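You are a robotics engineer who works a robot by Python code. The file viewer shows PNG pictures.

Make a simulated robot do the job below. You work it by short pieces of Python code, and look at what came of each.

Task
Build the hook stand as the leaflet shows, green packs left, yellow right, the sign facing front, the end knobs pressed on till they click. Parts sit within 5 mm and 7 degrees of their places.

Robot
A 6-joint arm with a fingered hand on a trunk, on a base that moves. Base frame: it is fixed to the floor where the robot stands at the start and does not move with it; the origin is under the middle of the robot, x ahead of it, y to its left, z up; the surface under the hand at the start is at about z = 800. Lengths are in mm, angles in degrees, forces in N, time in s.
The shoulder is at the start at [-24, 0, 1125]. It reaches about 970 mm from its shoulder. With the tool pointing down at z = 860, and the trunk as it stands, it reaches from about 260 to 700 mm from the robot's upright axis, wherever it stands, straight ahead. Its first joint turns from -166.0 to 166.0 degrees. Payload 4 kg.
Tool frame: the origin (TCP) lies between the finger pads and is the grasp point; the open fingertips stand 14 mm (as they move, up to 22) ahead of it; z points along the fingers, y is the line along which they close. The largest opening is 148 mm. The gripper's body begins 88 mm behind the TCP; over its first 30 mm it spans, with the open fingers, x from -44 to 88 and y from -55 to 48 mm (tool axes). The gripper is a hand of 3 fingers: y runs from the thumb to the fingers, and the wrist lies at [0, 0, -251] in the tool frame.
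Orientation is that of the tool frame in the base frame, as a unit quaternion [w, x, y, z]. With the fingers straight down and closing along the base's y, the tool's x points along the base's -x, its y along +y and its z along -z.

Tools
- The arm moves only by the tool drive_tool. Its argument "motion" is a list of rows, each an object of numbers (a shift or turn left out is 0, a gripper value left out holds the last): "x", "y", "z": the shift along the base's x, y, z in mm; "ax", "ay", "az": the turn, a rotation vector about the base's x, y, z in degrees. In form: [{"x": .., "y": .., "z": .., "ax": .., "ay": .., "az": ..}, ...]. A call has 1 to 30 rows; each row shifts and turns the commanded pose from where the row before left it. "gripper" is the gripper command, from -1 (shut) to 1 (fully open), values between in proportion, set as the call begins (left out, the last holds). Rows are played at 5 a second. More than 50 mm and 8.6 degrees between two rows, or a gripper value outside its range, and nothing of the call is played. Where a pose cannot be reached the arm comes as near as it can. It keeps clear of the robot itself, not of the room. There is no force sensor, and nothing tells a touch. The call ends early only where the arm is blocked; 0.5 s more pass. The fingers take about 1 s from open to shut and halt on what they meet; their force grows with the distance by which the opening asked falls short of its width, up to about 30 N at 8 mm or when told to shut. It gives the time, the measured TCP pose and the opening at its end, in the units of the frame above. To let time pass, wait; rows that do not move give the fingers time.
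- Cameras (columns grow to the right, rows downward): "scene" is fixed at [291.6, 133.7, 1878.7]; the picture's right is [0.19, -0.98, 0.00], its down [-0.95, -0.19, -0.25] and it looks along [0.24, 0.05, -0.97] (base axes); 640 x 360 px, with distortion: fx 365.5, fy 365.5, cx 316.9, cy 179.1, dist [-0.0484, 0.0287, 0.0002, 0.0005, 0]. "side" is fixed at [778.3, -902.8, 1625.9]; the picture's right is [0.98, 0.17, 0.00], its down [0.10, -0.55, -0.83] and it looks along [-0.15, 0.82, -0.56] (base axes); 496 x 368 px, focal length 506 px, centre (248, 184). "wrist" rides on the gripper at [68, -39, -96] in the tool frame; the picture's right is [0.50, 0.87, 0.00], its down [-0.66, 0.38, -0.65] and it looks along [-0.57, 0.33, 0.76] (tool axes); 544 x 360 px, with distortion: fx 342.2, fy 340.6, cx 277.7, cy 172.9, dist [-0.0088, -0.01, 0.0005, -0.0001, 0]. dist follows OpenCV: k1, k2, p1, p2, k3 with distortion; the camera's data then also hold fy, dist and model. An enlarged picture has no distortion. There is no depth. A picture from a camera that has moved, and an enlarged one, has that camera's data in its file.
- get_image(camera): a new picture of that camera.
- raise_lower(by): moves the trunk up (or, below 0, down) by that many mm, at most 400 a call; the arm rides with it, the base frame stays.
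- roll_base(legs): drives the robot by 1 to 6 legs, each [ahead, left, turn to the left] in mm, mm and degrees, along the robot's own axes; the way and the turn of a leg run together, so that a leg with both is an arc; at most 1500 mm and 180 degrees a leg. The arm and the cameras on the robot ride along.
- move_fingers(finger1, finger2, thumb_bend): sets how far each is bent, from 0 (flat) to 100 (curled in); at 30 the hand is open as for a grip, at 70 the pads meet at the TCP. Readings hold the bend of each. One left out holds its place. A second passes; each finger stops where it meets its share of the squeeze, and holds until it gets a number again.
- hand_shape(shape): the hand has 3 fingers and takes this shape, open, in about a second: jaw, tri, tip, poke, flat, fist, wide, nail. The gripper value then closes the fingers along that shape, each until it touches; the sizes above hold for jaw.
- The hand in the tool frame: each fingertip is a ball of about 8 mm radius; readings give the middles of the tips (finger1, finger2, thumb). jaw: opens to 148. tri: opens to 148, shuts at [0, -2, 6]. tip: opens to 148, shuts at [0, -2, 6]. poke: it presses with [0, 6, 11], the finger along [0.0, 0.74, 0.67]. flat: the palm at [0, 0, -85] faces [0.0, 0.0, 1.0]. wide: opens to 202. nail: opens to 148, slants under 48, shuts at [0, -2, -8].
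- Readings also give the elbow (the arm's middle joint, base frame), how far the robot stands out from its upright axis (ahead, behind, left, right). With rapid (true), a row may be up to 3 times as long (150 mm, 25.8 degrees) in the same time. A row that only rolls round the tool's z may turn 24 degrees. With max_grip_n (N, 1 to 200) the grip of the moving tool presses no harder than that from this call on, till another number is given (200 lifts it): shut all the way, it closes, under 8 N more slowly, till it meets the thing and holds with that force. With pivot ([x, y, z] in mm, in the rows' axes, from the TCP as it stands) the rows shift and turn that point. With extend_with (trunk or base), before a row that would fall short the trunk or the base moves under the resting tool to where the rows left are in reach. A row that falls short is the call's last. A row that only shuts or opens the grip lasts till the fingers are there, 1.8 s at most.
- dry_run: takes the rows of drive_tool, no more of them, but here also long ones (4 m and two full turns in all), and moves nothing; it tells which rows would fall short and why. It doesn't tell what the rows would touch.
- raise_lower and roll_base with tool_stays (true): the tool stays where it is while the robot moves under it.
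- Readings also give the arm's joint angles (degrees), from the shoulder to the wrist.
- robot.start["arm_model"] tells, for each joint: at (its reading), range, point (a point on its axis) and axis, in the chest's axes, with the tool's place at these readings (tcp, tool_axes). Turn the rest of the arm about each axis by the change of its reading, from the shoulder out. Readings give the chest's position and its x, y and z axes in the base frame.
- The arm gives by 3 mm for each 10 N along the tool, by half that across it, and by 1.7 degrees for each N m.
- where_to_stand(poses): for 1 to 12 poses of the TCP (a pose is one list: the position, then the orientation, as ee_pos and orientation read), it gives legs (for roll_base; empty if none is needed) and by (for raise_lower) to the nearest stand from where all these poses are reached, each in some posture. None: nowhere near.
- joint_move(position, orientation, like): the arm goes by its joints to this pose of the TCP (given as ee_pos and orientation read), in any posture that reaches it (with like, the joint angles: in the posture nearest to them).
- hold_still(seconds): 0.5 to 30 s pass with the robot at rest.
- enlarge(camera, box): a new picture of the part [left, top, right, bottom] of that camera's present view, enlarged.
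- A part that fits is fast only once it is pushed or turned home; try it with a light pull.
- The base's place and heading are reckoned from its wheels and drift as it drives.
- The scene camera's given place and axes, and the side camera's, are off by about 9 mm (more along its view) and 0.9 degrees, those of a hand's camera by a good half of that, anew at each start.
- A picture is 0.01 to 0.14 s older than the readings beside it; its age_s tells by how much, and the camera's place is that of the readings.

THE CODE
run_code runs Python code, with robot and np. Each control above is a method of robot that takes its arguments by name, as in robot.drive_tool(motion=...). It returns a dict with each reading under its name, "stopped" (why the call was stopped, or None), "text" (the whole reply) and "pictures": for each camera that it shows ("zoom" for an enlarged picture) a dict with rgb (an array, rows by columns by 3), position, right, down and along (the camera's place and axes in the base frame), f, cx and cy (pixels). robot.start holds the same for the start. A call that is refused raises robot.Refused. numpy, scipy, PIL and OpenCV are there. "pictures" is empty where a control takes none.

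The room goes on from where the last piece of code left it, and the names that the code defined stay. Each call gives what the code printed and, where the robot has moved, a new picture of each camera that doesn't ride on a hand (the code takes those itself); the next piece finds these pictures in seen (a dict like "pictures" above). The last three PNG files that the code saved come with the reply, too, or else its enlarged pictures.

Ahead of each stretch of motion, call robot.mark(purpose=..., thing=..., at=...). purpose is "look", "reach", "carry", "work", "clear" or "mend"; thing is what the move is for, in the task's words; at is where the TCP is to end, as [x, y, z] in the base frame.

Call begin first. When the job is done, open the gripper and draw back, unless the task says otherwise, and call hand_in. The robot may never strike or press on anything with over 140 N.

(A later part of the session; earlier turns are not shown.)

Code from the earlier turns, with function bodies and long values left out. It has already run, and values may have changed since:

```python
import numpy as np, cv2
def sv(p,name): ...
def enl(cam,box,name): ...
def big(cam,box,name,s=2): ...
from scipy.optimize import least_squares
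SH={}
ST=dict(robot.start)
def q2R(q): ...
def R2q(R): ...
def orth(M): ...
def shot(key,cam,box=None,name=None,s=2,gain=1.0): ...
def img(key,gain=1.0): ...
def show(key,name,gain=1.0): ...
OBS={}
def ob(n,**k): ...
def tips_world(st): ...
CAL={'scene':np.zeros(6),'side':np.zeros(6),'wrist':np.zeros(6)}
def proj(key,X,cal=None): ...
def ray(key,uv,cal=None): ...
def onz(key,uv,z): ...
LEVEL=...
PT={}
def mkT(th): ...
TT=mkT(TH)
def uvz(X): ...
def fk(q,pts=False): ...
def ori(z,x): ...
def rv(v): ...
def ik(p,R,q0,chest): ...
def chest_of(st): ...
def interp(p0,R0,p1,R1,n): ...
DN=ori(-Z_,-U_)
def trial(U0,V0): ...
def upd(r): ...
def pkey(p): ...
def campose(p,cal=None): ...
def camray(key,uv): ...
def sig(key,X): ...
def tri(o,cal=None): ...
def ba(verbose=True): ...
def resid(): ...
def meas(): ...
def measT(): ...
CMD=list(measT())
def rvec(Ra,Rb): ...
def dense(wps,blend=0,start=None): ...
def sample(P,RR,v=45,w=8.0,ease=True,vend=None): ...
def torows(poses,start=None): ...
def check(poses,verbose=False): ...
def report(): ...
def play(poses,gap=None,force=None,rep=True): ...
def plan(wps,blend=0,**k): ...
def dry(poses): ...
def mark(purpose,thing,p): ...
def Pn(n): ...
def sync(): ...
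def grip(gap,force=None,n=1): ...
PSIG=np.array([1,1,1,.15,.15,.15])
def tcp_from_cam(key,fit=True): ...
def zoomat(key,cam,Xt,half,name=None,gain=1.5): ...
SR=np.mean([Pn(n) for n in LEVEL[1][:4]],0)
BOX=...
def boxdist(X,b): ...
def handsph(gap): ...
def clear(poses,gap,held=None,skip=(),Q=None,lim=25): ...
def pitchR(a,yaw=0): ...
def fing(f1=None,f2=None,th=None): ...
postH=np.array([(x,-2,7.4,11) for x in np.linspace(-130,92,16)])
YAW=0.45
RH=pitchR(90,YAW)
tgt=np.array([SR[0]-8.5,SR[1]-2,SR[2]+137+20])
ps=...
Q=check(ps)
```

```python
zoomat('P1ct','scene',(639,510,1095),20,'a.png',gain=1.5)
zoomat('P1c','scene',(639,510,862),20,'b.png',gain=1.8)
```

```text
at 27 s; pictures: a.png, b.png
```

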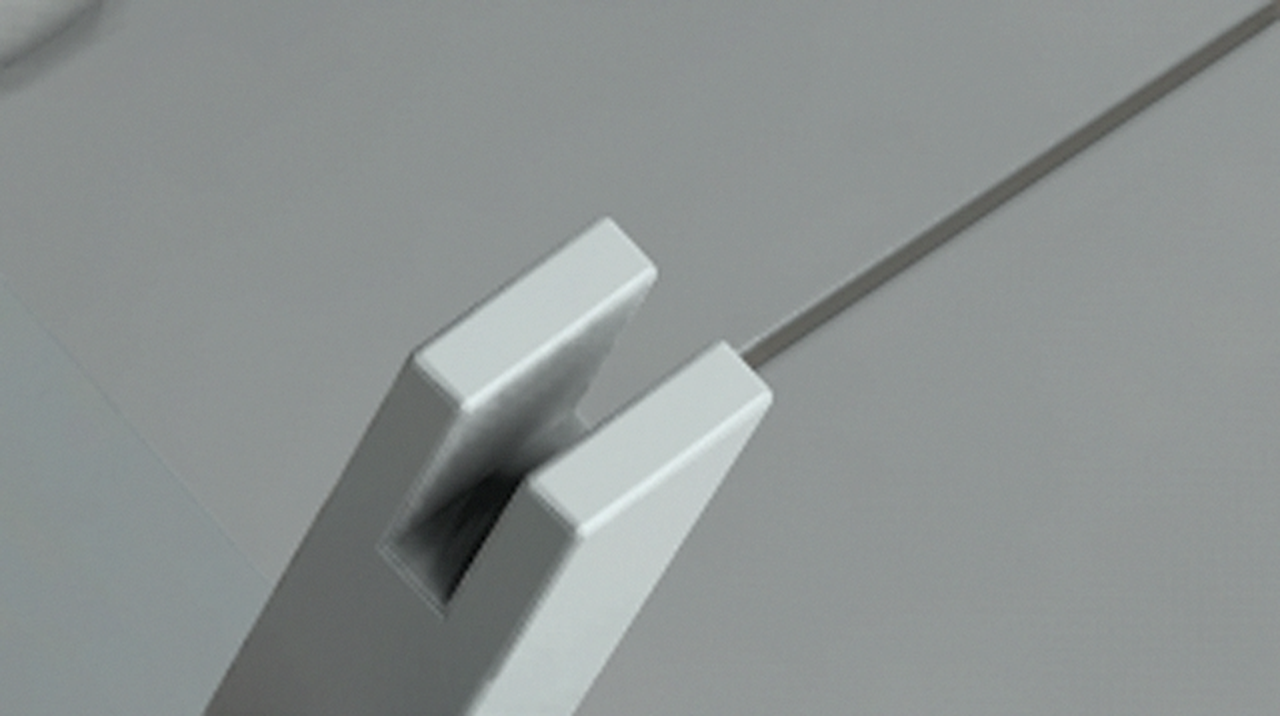

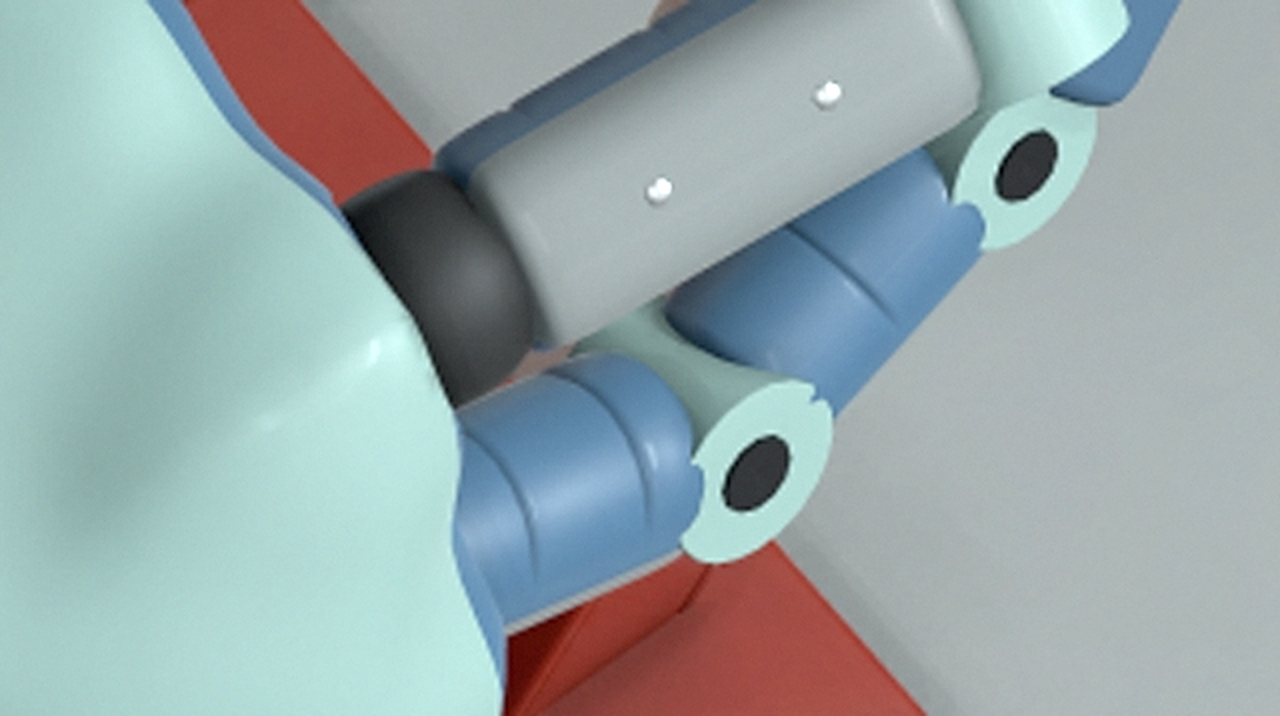

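```python
ob('iRBL',P1w=(294,518)); ob('iRFL',P1w=(580,585)); ob('iRBR',P1w=(382,248))
ba()
SR=np.mean([Pn(n) for n in LEVEL[1][:4]],0); SL=np.mean([Pn(n) for n in LEVEL[1][4:]],0); print(SL,SR,[ (np.array(OBS[n]['P1w'])-proj('P1w',PT[n])).round(1) for n in ('iRBL','iRFL','iRBR')])
def fitpose(model,obs,x0,extra=(),prior=None,quiet=False):
    """model(extra)->dict name->local xyz ; obs: list (shot,name,uv); pose in table axes"""
    def res(x):
        M=model(*x[6:]); R=rv(x[3:6]); r=[]
        for k,n,uv in obs:
            X=TT@(x[:3]+R@np.array(M[n],float)); c,d=ray(k,uv); r+=list(np.cross(X-c,d)/max(0.12,0.8*sig(k,X)))
        if prior is not None: r+=list(prior(x))
        return np.array(r)
    s=least_squares(res,np.r_[x0,extra],loss='soft_l1',f_scale=2); x=s.x; M=model(*x[6:])
    if not quiet:
        print('pos',x[:3],'rot',x[3:6],'extra',x[6:],'sd',np.sqrt(np.abs(np.diag(np.linalg.pinv(s.jac.T@s.jac)))))
        print([(k,n,(np.array(uv)-proj(k,TT@(x[:3]+rv(x[3:6])@np.array(M[n],float)))).round(0).tolist()) for k,n,uv in obs])
    return x
def postM(h=9.45,L=237):
    return {e+a+b:(su*h,sv*h,z) for e,z in (('b',0),('t',L)) for a,sv in (('F',-1),('B',1)) for b,su in (('L',-1),('R',1))}
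o=[('P1s','bFL',(338,281)),('P1s','bFR',(482,392)),('P1s','bBR',(626,307)),('P1w','bBL',(336,474)),('P1w','bFL',(618,541)),('P1w','bBR',(420,205)),
('P1st','tFL',(281,236)),('P1st','tFR',(443,330)),('P1st','tBR',(604,254)),('P1st','tBL',(439,157)),('P1ct','tBL',(413,354)),('P1ct','tBR',(608,215)),('P1ct','tFR',(775,398)),('P1ct','tFL',(582,535))]
x=fitpose(postM,o,[639,510,869,0,0,0],[9.5,237]); print('offset',x[:3]-SR)
```

```text
{'scene': array([ 1.05,  1.28,  1.79, -0.58, -1.43,  0.72]), 'side': array([ 1.06,  0.56,  3.74,  0.2 , -0.74, -0.63]), 'wrist': array([ 3.23, -7.56, -3.69, -0.19, -0.39, -0.49]), 'e0': array([ 1.34, -0.3 , -0.03])} 101.6753379928437 824
sd [1.92 2.23 2.15 0.12 0.1  0.09 2.27 1.66 3.52 0.07 0.09 0.08 0.75 0.84 0.76 0.12 0.12 0.11 1.03 1.19 0.15]
[[ 0.2  -0.36  1.59 -0.06 -0.03 -0.06]
 [-0.19  1.18 -0.88  0.09 -0.   -0.02]
 [ 0.35 -1.49 -0.99  0.05  0.   -0.04]
 [-0.2  -0.4   0.09 -0.04  0.    0.06]
 [ 0.   -0.24  0.47  0.01 -0.02  0.01]
 [ 0.02  0.97 -0.24 -0.08 -0.01 -0.03]]
[373.28 509.15 848.84] [642.27 511.46 848.86] [array([-0.4, -1.1]), array([0.6, 0.5]), array([-0.3,  0.3])]
pos [637.71 512.57 866.59] rot [ 0.63 -0.98  0.97] extra [  9.7  238.15] sd [0.06 0.06 0.09 0.02 0.02 0.18 0.03 0.12]
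[('P1s', 'bFL', [-2.0, -0.0]), ('P1s', 'bFR', [-1.0, 1.0]), ('P1s', 'bBR', [-1.0, 0.0]), ('P1w', 'bBL', [-1.0, -2.0]), ('P1w', 'bFL', [2.0, -1.0]), ('P1w', 'bBR', [-3.0, -2.0]), ('P1st', 'tFL', [5.0, 1.0]), ('P1st', 'tFR', [2.0, -1.0]), ('P1st', 'tBR', [1.0, -2.0]), ('P1st', 'tBL', [2.0, -4.0]), ('P1ct', 'tBL', [1.0, 3.0]), ('P1ct', 'tBR', [1.0, 5.0]), ('P1ct', 'tFR', [-2.0, 6.0]), ('P1ct', 'tFL', [-0.0, 1.0])]
offset [-4.57  1.11 17.73]
at 27 s; pictures: none, as the robot has not moved
```

```python
def corr(pos,rot,tpos,trot):
    """new commanded pose that takes a held part from (pos,rot) to (tpos,trot)"""
    dR=rv(trot)@rv(rot).T; p=measT()[0]
    pn=np.array(tpos)+dR@(p-np.array(pos))
    return CMD[0]+(pn-p),dR@CMD[1]
t=corr(x[:3],x[3:6],SR+[0,0,3.5],(0,0,0.5))
play(plan([t],v=6,ease=False))
shot('P2w','wrist',[100,270,220,350],'a.png',gain=1.7)
zoomat('P2s','side',(641,511,855),16,'b.png',gain=1.5)
zoomat('P2ct','scene',(641,511,1085),20,'c.png',gain=1.5)
```

```text
t 28.0 stopped None TCP [637.76 508.18 991.8 ] err [ 0.17 -0.84  0.  ] rot err [ 0.24 -0.    0.1 ] gap 19.6 tips [[17.5, 13.3, 6.2], [-18.1, 12.9, 5.5], [0.1, -18.0, 5.6]] q [-15.0, 51.1, 0.0, 95.2, -119.3, 77.0, -114.3]
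at 28 s; pictures: scene, side, a.png, b.png, c.png
```

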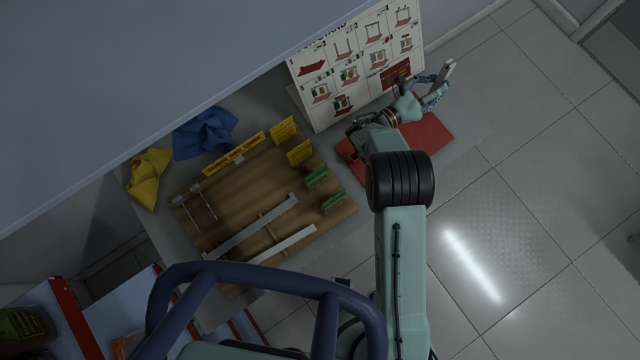

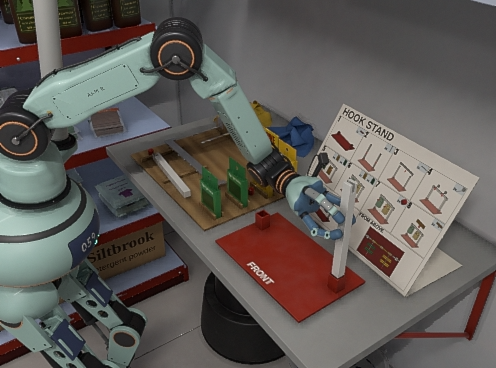

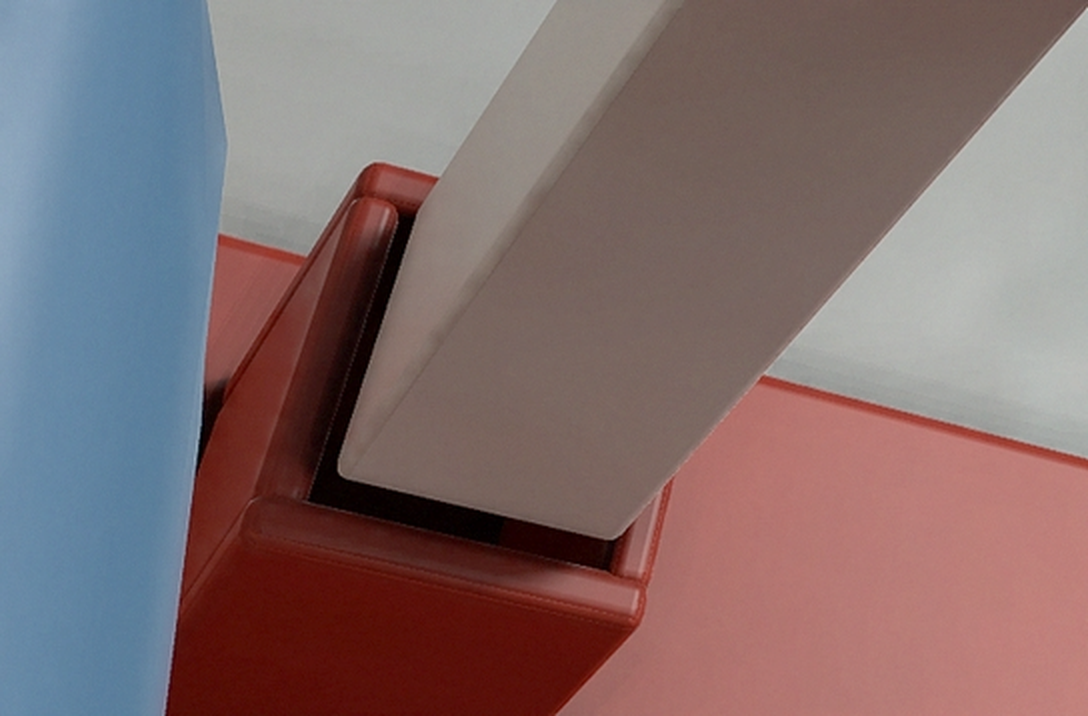

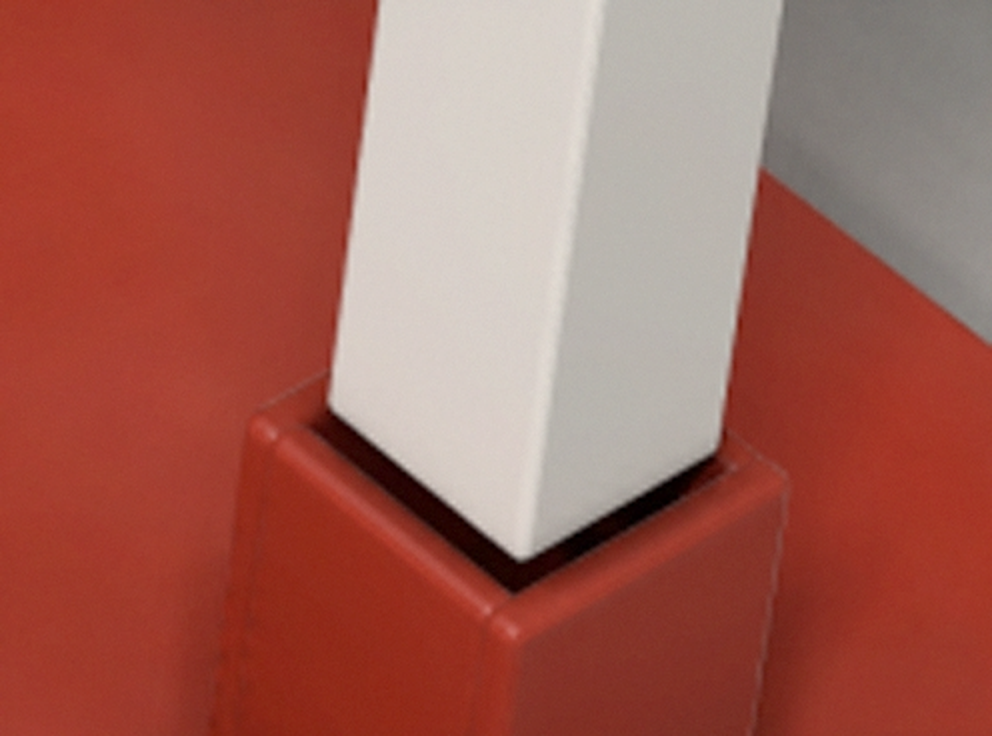

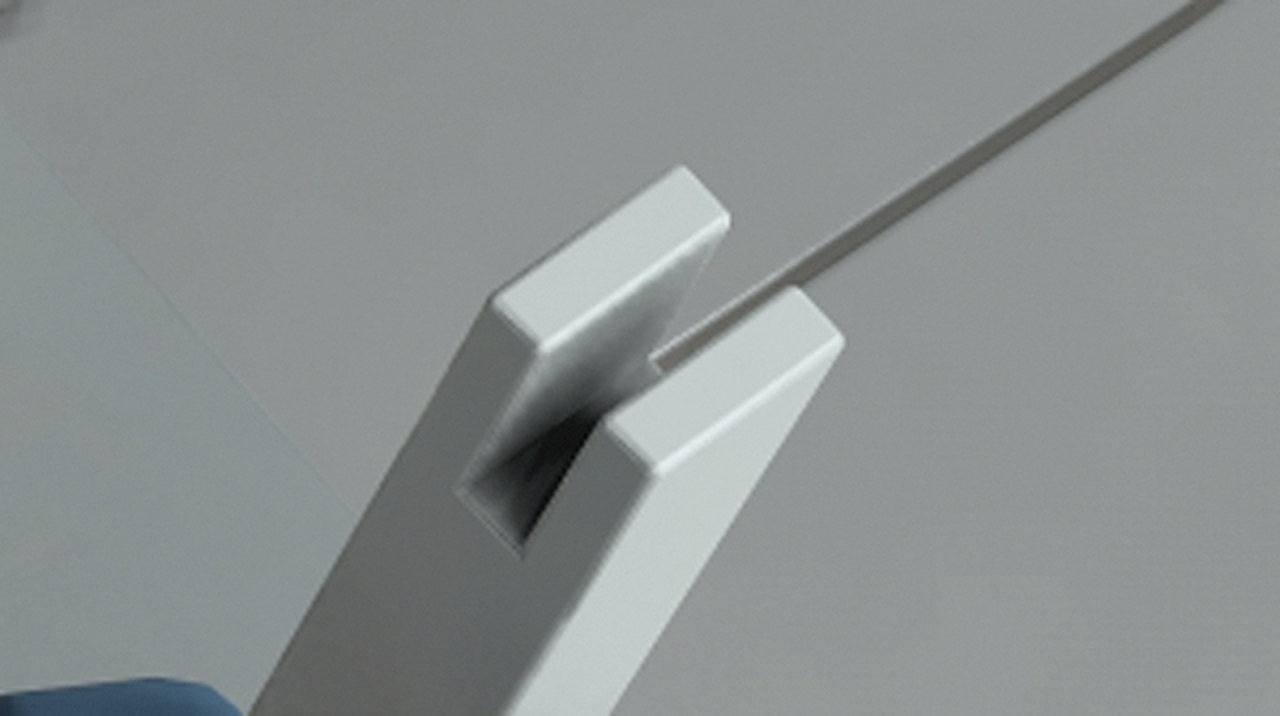

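```python
def fixcam(key,obs,prior=PSIG,quiet=False):
    """refit this wrist pose from known static points: obs list (X table, uv)"""
    p=SH[key]; pk=pkey(p)
    def res(d):
        CAL['pose'][pk]=d; r=[]
        for X,uv in obs:
            X=TT@np.array(X,float); c,dd=ray(key,uv); r+=list(np.cross(X-c,dd)/0.15)
        return np.r_[r,d/prior]
    s=least_squares(res,np.zeros(6)); CAL['pose'][pk]=s.x
    if not quiet: print('camfix',s.x,[(np.array(uv)-proj(key,TT@np.array(X,float))).round(1).tolist() for X,uv in obs])
fixcam('P2w',[(Pn('iRBL'),(307,499)),(Pn('iRFL'),(610,571)),(Pn('iRBR'),(400,213))])
o=[('P2s','bFL',(325,407)),('P2s','bFR',(522,564)),('P2s','bBR',(722,447)),('P2w','bBL',(336,474)),('P2w','bFL',(618,541)),('P2w','bBR',(420,205)),
('P2ct','tBL',(491,298)),('P2ct','tBR',(683,163)),('P2ct','tFR',(847,342)),('P2ct','tFL',(656,477))]
x=fitpose(lambda:postM(9.7,238.2),o,[642,511,852,0,0,0]); print('offset',x[:3]-SR)
print([proj('P2s',PT[n]) for n in ('iRFL','iRFR','iRBR')])
```

```text
camfix [-0.62  1.18 -0.93 -0.11 -0.09 -0.02] [[-0.4, -1.9], [0.5, 0.2], [0.2, 1.1]]
pos [642.69 511.31 851.29] rot [ 0.14 -0.14  0.71] extra [] sd [0.06 0.06 0.09 0.02 0.03 0.19]
[('P2s', 'bFL', [-3.0, 1.0]), ('P2s', 'bFR', [0.0, 1.0]), ('P2s', 'bBR', [2.0, -1.0]), ('P2w', 'bBL', [-0.0, -1.0]), ('P2w', 'bFL', [2.0, 0.0]), ('P2w', 'bBR', [-2.0, 0.0]), ('P2ct', 'tBL', [1.0, -0.0]), ('P2ct', 'tBR', [2.0, 0.0]), ('P2ct', 'tFR', [-1.0, 1.0]), ('P2ct', 'tFL', [-1.0, -1.0])]
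offset [ 0.42 -0.15  2.43]
[array([308.24, 426.38]), array([512.78, 595.52]), array([729.16, 470.58])]
at 28 s; pictures: none, as the robot has not moved
```

```python
play([(CMD[0]+[-0.3,0.1,-1.5],CMD[1]),(CMD[0]+[-0.35,0.1,-4.5],CMD[1]),(CMD[0]+[-0.35,0.1,-9],CMD[1])])
shot('P3w','wrist',[100,270,220,350],'a.png',gain=1.7)
zoomat('P3s','side',(641,511,855),16,'b.png',gain=1.5)
```

```text
t 29.0 stopped None TCP [638.99 509.5  983.2 ] err [1.76 0.38 0.4 ] rot err [ 0.24 -0.    0.1 ] gap 19.6 tips [[17.5, 13.3, 6.2], [-18.1, 12.9, 5.5], [0.1, -18.0, 5.6]] q [-14.9, 52.2, 0.0, 94.6, -119.5, 77.3, -113.7]
at 29 s; pictures: scene, side, a.png, b.png
```

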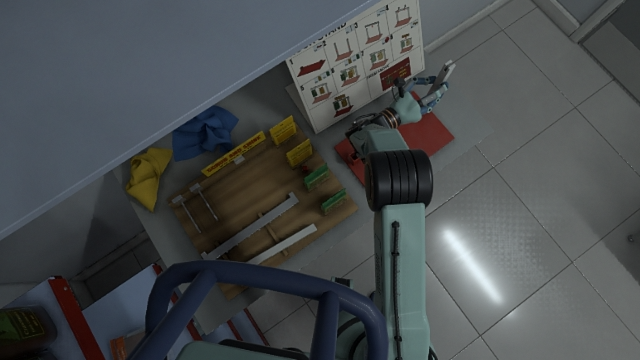

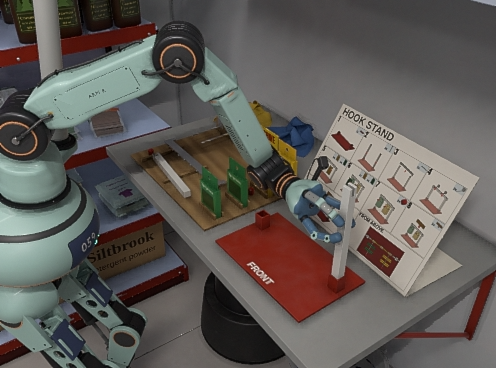

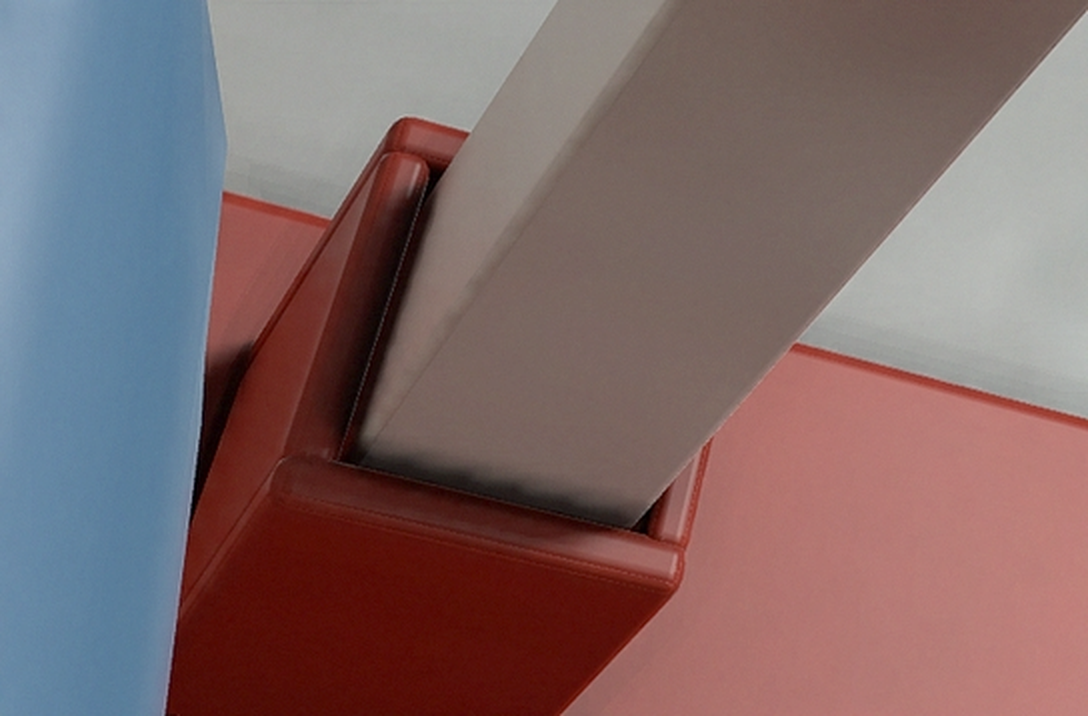

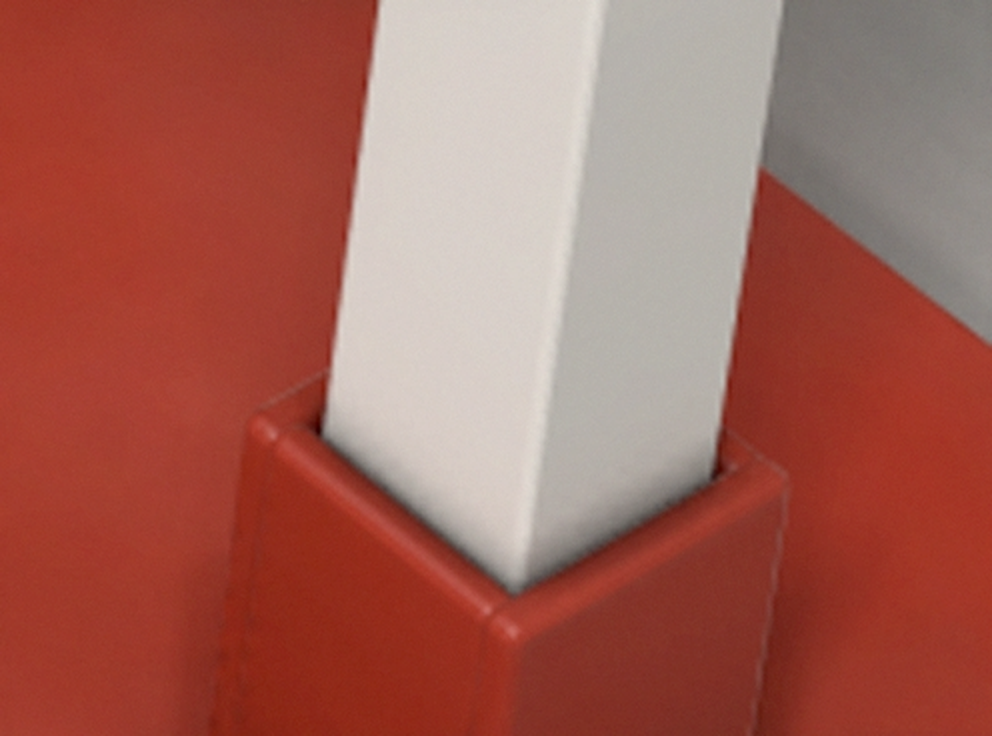

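```python
mark('work','first post',CMD[0]+[0,0,-34])
play(plan([(CMD[0]+[0,0,-35],CMD[1])],v=10,vend=[0.5,0.3]))
shot('P4w','wrist',None,'a.png',gain=1.5)
zoomat('P4st','side',(642,511,1040),22,'b.png',gain=1.2)
zoomat('P4ct','scene',(642,511,1045),20,'c.png',gain=1.5)
```

```text
t 30.4 stopped None TCP [637.86 509.24 949.2 ] err [0.62 0.12 1.4 ] rot err [ 0.27 -0.08  0.13] gap 19.6 tips [[17.5, 13.3, 6.2], [-17.6, 12.6, 6.0], [0.1, -18.0, 5.6]] q [-14.8, 56.9, 0.0, 92.0, -120.0, 78.4, -111.8]
at 30 s; pictures: scene, side, a.png, b.png, c.png
```

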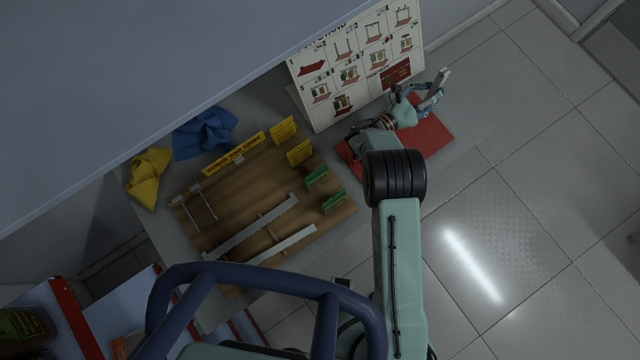

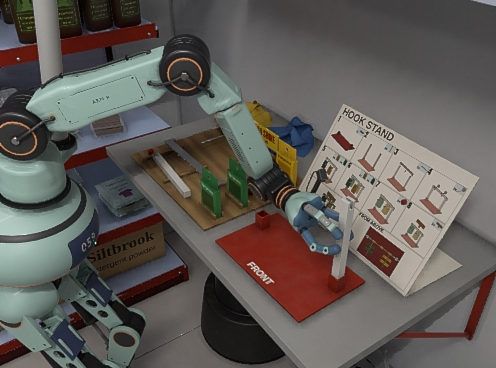

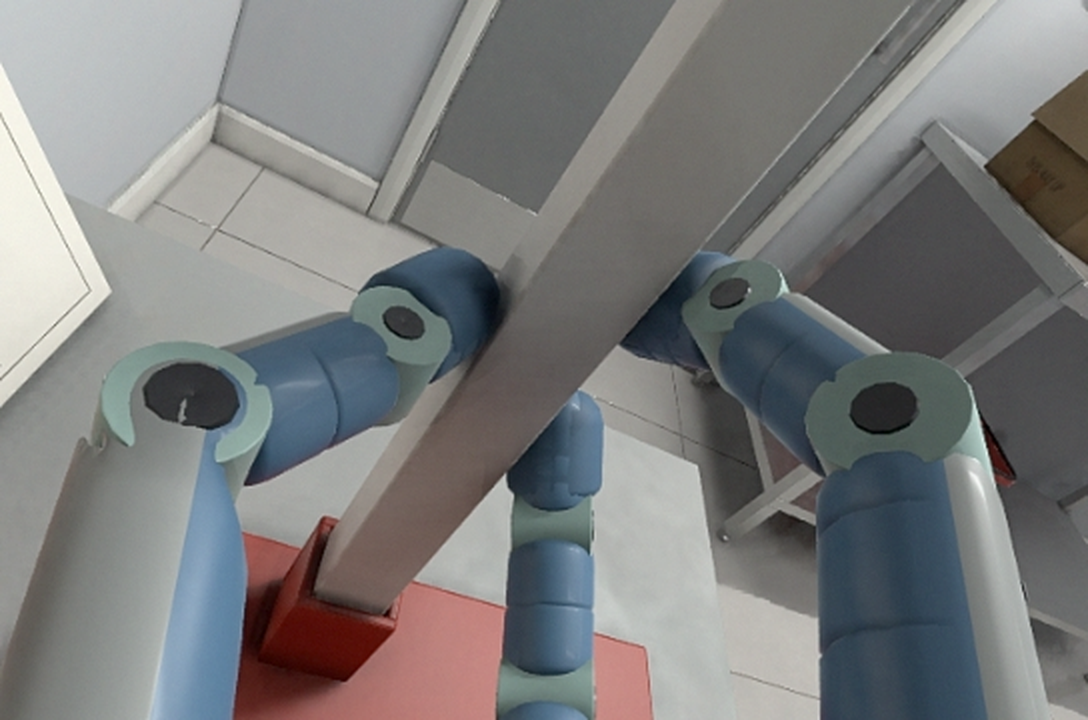

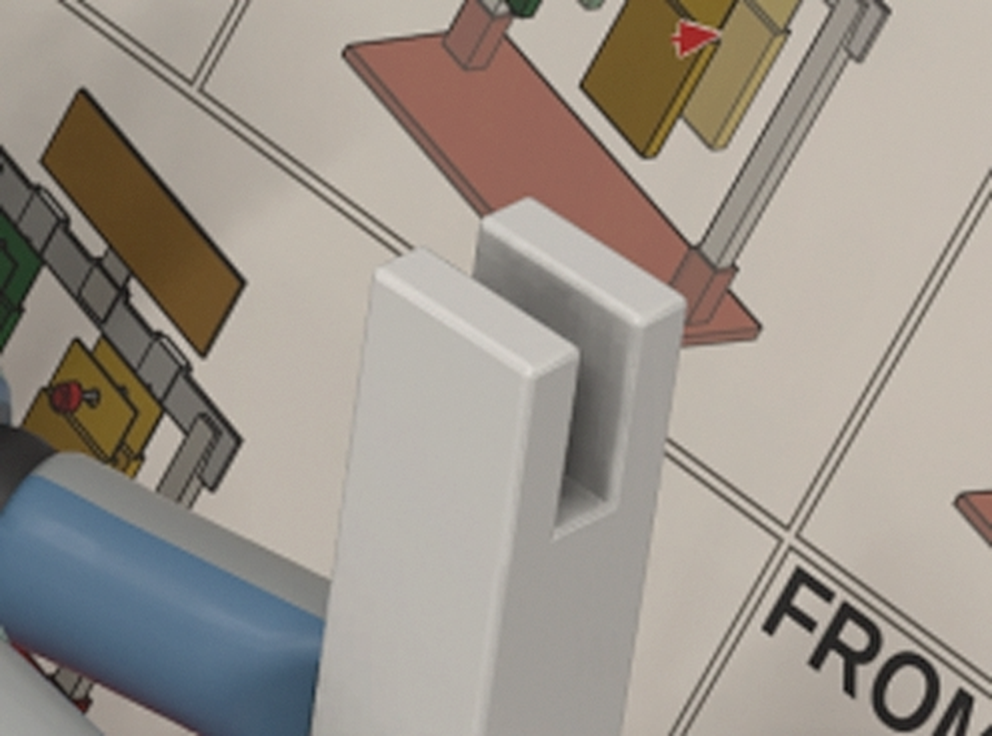

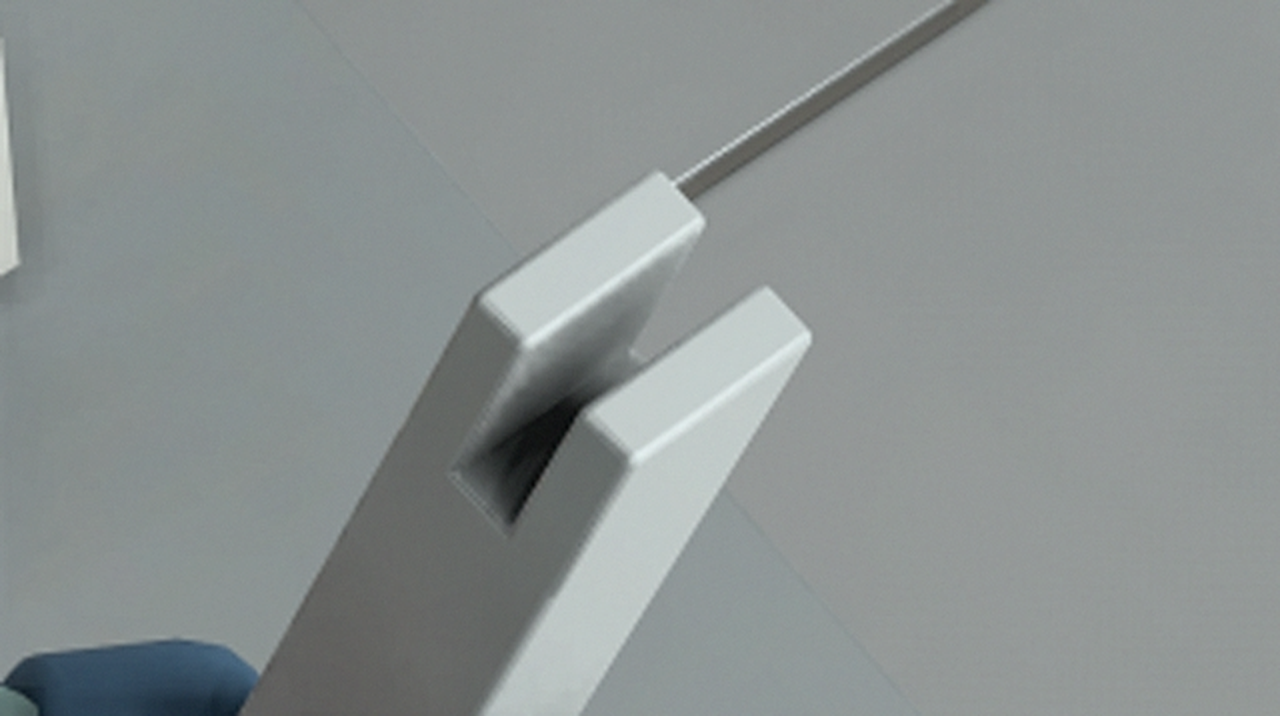

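```python
def tri_t(**o):
    X,e=tri(o); return uvz(X),e.round(2)
T=[tri_t(P4st=a,P4ct=b) for a,b in (((373,274),(632,467)),((529,377),(814,339)),((687,301),(661,169)),((528,195),(477,297)))]
print(T); print(np.mean([t[0] for t in T],0), SR, Pn('oRFL'))
T=[tri_t(P1st=a,P1ct=b) for a,b in (((281,236),(582,535)),((443,330),(775,398)),((604,254),(608,215)),((439,157),(413,354)))]
print(np.mean([t[0] for t in T],0))
```

```text
[(array([ 632.85,  503.  , 1047.86]), array([0.19, 0.19])), (array([ 652.07,  503.01, 1048.1 ]), array([0.15, 0.15])), (array([ 652.06,  522.21, 1048.26]), array([0.16, 0.16])), (array([ 632.46,  522.2 , 1048.32]), array([0.23, 0.23]))]
[ 642.36  512.6  1048.14] [642.27 511.46 848.86] [628.99 497.8  809.27]
[ 633.61  509.91 1104.69]
at 30 s; pictures: none, as the robot has not moved
```

```python
play([(CMD[0]+[0,-0.3,-2.5],CMD[1]),(CMD[0]+[0,-0.5,0.5],CMD[1])])
mark('clear','first post',(600,509,985))
grip(56)
zoomat('P5st','side',(642,511,1040),22); zoomat('P5ct','scene',(642,511,1045),20,'c.png',gain=1.5)
shot('S1f','side',[135,138,205,205],'a.png',gain=1.3)
shot('C2f','scene',[235,215,325,275],'b.png',gain=1.5)
```

```text
t 31.0 stopped None TCP [638.14 509.38 949.1 ] err [0.91 0.76 0.8 ] rot err [ 0.27 -0.08  0.13] gap 19.8 tips [[17.5, 13.3, 6.2], [-17.6, 12.6, 6.0], [0.1, -18.0, 5.6]] q [-14.8, 56.9, 0.0, 91.9, -120.0, 78.4, -111.8]
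t 32.4 stopped None TCP [637.87 509.81 949.7 ] err [0.63 1.19 1.4 ] rot err [ 0.17 -0.03  0.18] gap 56.1 tips [[31.1, 19.0, 6.7], [-30.1, 18.1, 5.9], [0.3, -35.3, 6.2]] q [-14.8, 56.9, 0.0, 92.0, -119.9, 78.3, -111.9]
at 32 s; pictures: scene, side, c.png, a.png, b.png
```

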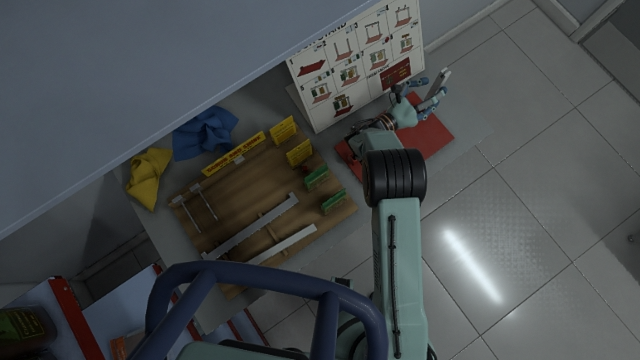

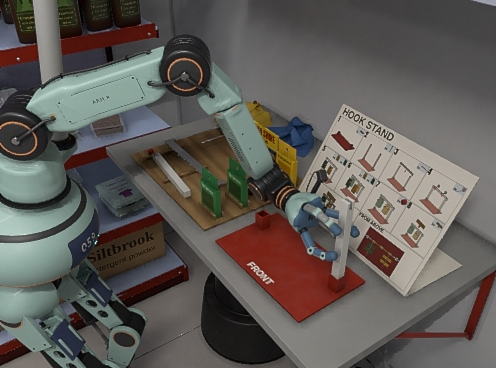

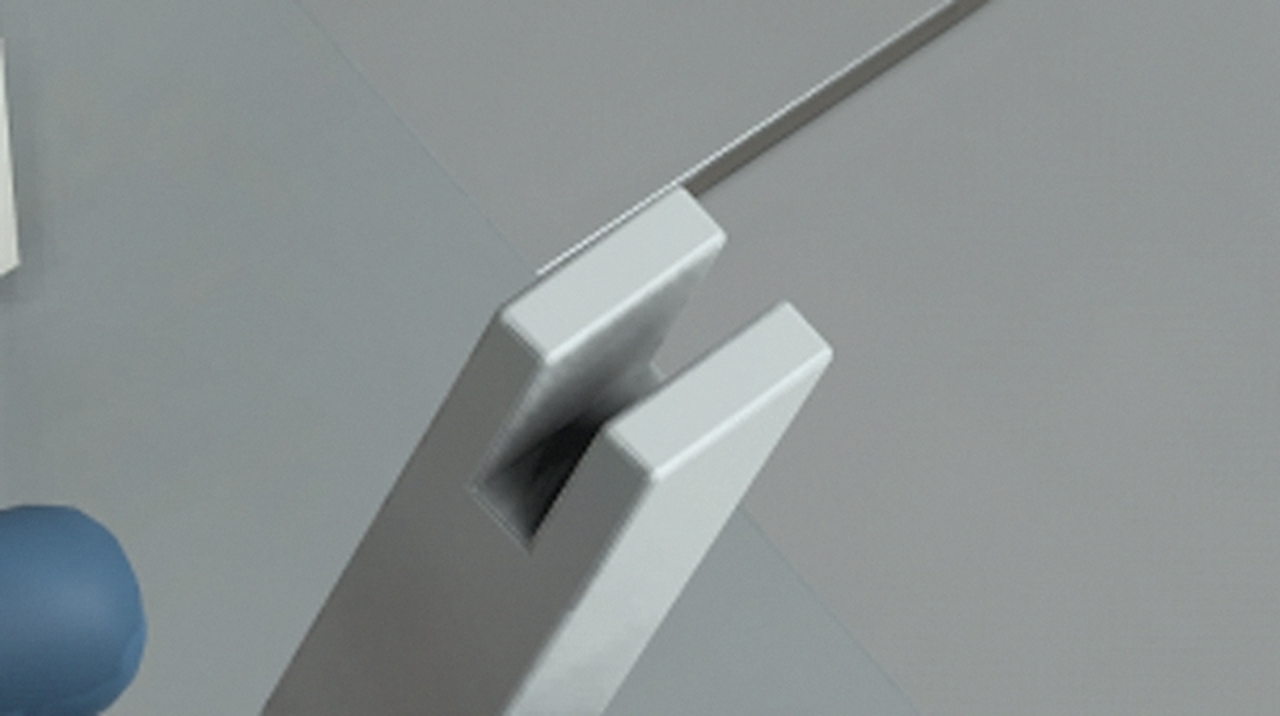

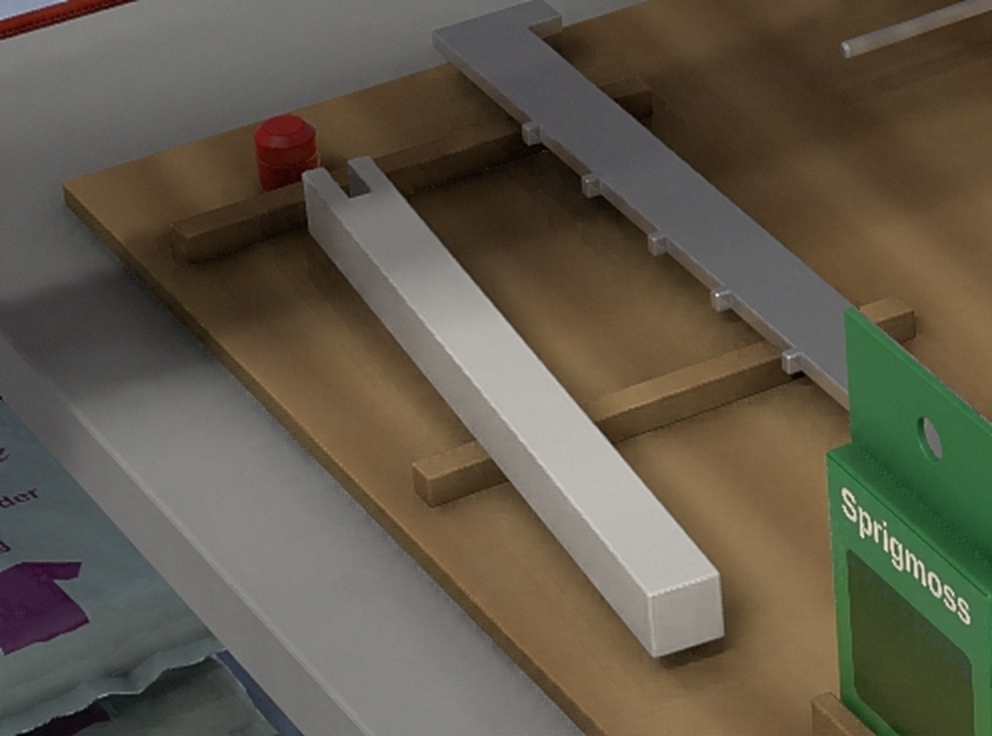

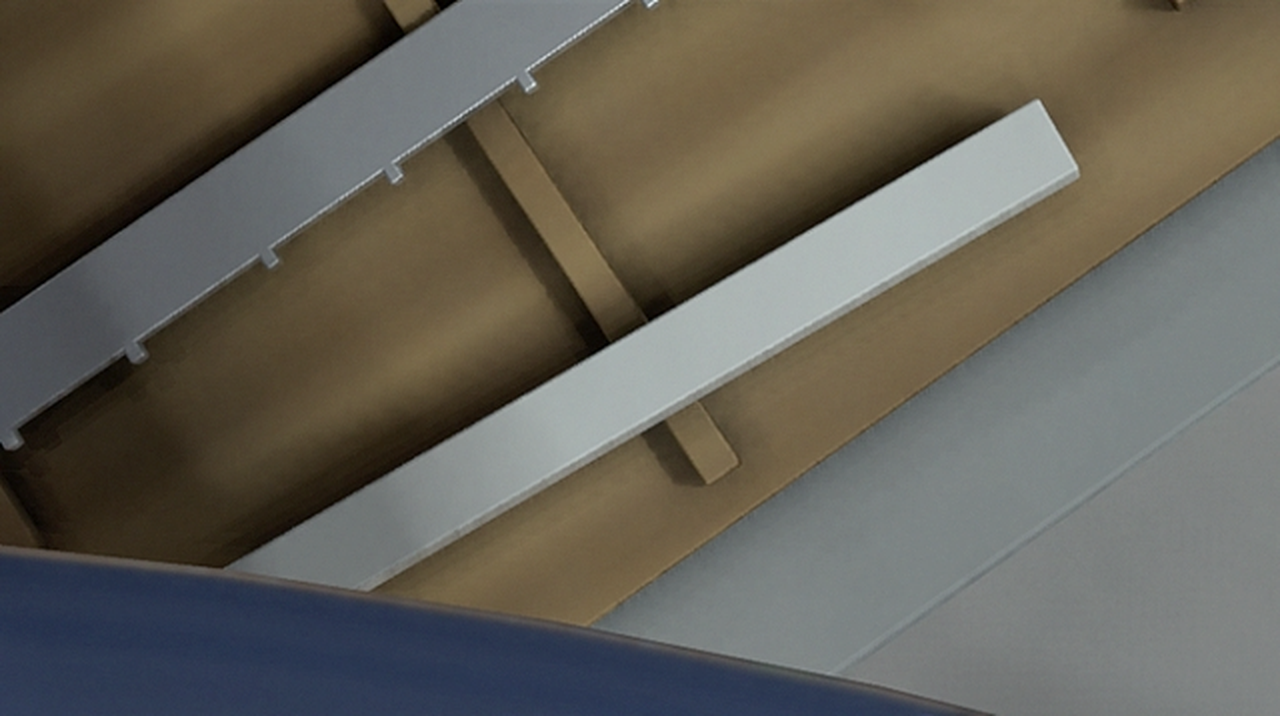

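```python
pF=tri_t(S1f=(650,596),C2f=(1078,168)); pB=tri_t(S1f=(717,572),C2f=(1038,99)); print(pF,pB)
for n in ('pA_sB','pA_sF','pA_pF','pA_pB','stkLB','stkRB','barLF','barLB','barRF','barRB','G1h','G2h','G2TL','G2TR'): print(n,Pn(n))
sF=uvz(onz('S1f',(303,174),837.3)); sB=uvz(onz('S1f',(369,157),837.3)); print(sF,sB)
eP=(pF[0]+pB[0])/2; eS=(sF+sB)/2; dA=(eS-eP)/np.linalg.norm(eS-eP); yawA=np.degrees(np.arctan2(-dA[1],-dA[0])); print(eP,eS,yawA,np.linalg.norm(eS-eP))
BOX['postR']=((631,500,849),(654,523,1049))
TILT=12
RA=rv((0,0,yawA))@rv((0,-TILT,0))@DN
gA=eP+dA*154-[0,0,9.7]
tcpA=gA-RA@np.array([0,-3.5,6.5]); print(tcpA,RA[:,2])
def jori(pa,Ra,pb,Rb,qb0,ts,qa=None):
    ch=chest_of(ST); qa=ik(TT@pa,TT@Ra,np.array(ST['joint angles']) if qa is None else qa,ch)[0]; qb,e=ik(TT@pb,TT@Rb,np.array(qb0,float),ch); print('qa',qa.round(0),'qb',qb.round(0),round(e,1))
    out=[]
    for t in ts:
        p,R=fk(qa+(qb-qa)*t); out.append((uvz(ch[0]+ch[1]@p),TT.T@ch[1]@R))
    return out
pa=np.array([590,505,1010.]); pb=tcpA+[-8,0,70]
mid=jori(pa,CMD[1],pb,RA,[-62,30,0,125,-20,25,35],[.2,.4,.6,.8]); print([m[0].round(0) for m in mid])
wp=[(pa,CMD[1])]+[(m[0]+[0,0,dz],m[1]) for m,dz in zip(mid,(25,35,35,25))]+[(pb,RA)]
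ps=plan(wp,blend=25); Q=check(ps); clear(ps,56,None,Q=Q,lim=45); dry(ps)
```

```text
(array([158.7 , 401.02, 837.21]), array([0.19, 0.18])) (array([160.33, 419.67, 838.07]), array([0.16, 0.14]))
pA_sB [-77.34 443.04 835.59]
pA_sF [-78.55 424.34 836.06]
pA_pF [158.34 400.98 838.98]
pA_pB [160.11 419.78 839.02]
stkLB [ 44.59 541.65 817.51]
stkRB [ 53.7  541.48 816.9 ]
barLF [-153.15  502.58  823.71]
barLB [-153.13  538.67  823.62]
barRF [163.92 498.97 824.43]
barRB [164.41 535.28 823.17]
G1h [242.65 434.56 915.98]
G2h [243.27 519.31 916.03]
G2TL [205.31 521.1  932.12]
G2TR [280.65 520.02 932.46]
[-78.52 424.06 837.3 ] [-76.39 443.46 837.3 ]
[159.52 410.35 837.64] [-77.45 433.76 837.3 ] -5.642771993216799 238.12827547873005
[  5.26 429.1  834.08] [ 0.21 -0.02 -0.98]
qa [ -19.   47.    0.  102. -116.   80. -113.] qb [-71.  26.   0. 123. -29.  38.  55.] 0.0
[array([491., 518., 970.]), array([376., 518., 936.]), array([249., 503., 911.]), array([120., 472., 900.])]
rows 29 ik err 0.0 end q [-71.  26.   0. 123. -29.  38.  55.] max dq [3. 6. 0. 5. 5. 3. 8.] min|q6| 38.0
clearance (mm,row) {('hand', 'G2'): (-6, 18), ('hand', 'postR'): (1, 0), ('arm', 'G2'): (43, 1), ('hand', 'Y1'): (32, 13), ('hand', 'G1'): (13, 20), ('hand', 'postA'): (43, 28)}
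every row is in reach
fingertips at the last pose, as now bent (base frame): [[290.0, 347.0, 892.0], [328.0, 301.0, 905.0], [268.0, 288.0, 898.0]]
at 32 s; pictures: scene, side
```

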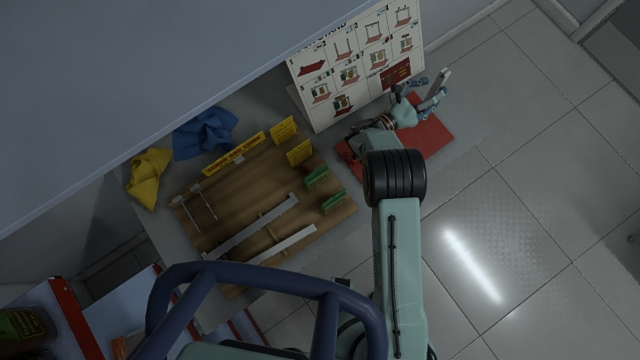

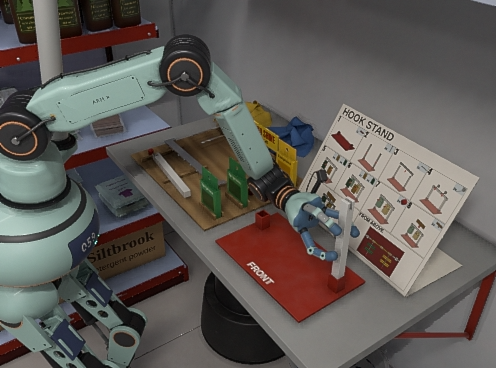

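```python
wp=[(pa,CMD[1])]+[(np.array(p,float),m[1]) for m,p in zip(mid,((480,495,1025),(365,475,1025),(240,455,1010),(110,438,975)))]+[(pb,RA)]
ps=plan(wp,blend=25,w=8.4); Q=check(ps); clear(ps,56,None,Q=Q,lim=45)
mark('reach','second post',tcpA)
play(ps)
shot('W30','wrist',None,'a.png',gain=1.4)
```

```text
rows 27 ik err 0.0 end q [-71.  26.   0. 123. -29.  38.  55.] max dq [3. 6. 0. 6. 5. 4. 8.] min|q6| 38.0
clearance (mm,row) {('hand', 'G2'): (30, 1), ('hand', 'postR'): (1, 0), ('arm', 'G2'): (43, 1), ('hand', 'G1'): (41, 16), ('hand', 'postA'): (43, 26)}
t 38.4 stopped None TCP [ -2.14 430.6  905.7 ] err [0.6  1.49 1.62] rot err [-0.04 -0.01 -0.08] gap 55.6 tips [[30.1, 18.0, 5.7], [-30.1, 18.1, 5.9], [0.3, -35.3, 6.2]] q [-71.1, 26.3, 0.0, 122.6, -28.7, 38.6, 54.8]
at 38 s; pictures: scene, side, a.png
```

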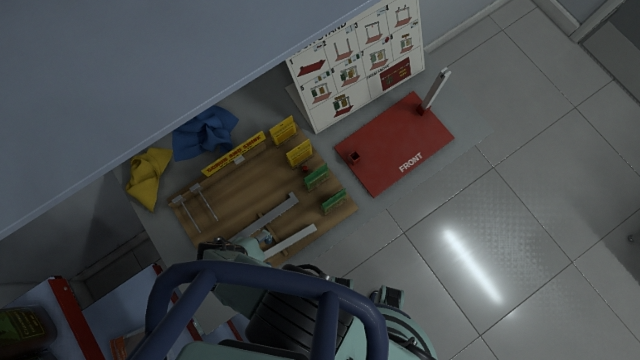

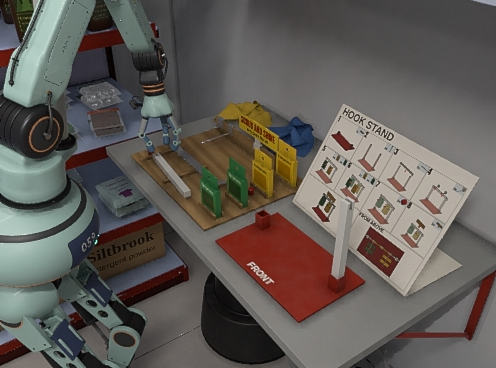

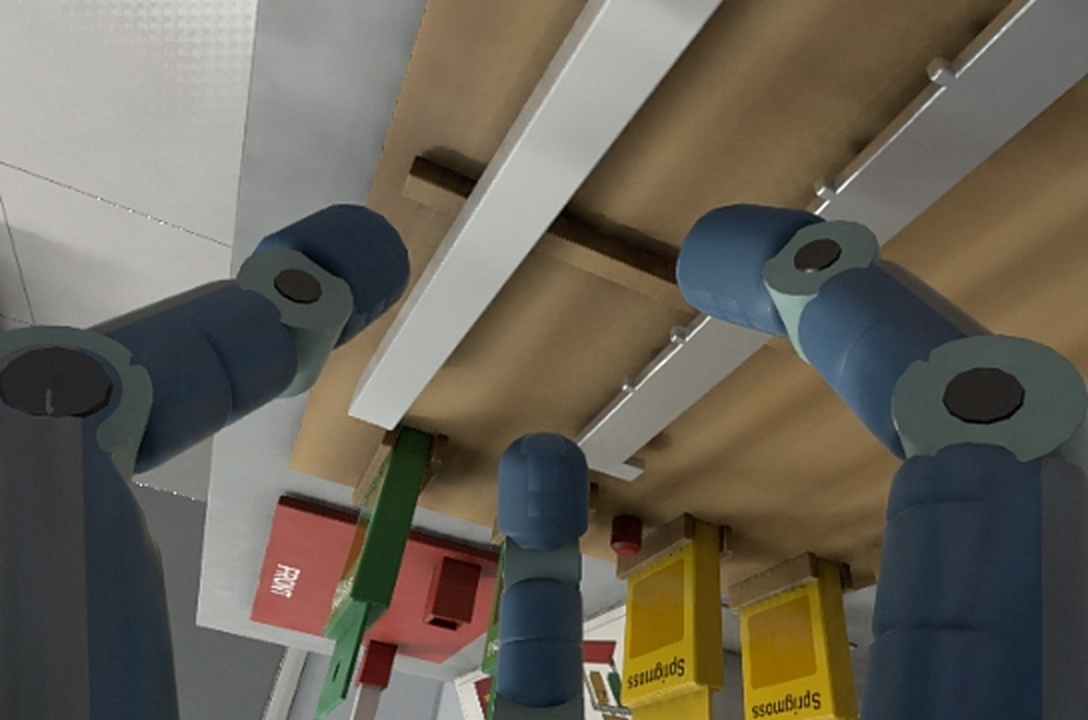

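```python
shot('W31','wrist',[120,170,350,330],'a.png',gain=1.5)
for n in ('barRB','barRB2','bFR','bFL','trFR','k2top','nib5'): print(n,proj('W31',PT[n]))
print(proj('W31',TT@pF[0]),proj('W31',TT@pB[0]))
print(tcp_from_cam('W31')[0],CMD[0])
```

```text
barRB [905.85 316.12]
barRB2 [937.92 290.93]
bFR [ 58.47 630.84]
bFL [124.61 367.07]
trFR [147.62 287.8 ]
k2top [892.5  480.63]
nib5 [997.29  -1.84]
[280.03 166.78] [374.03 204.98]
[ -2.23 428.9  904.39] [ -2.74 429.1  904.08]
at 38 s; pictures: a.png
```

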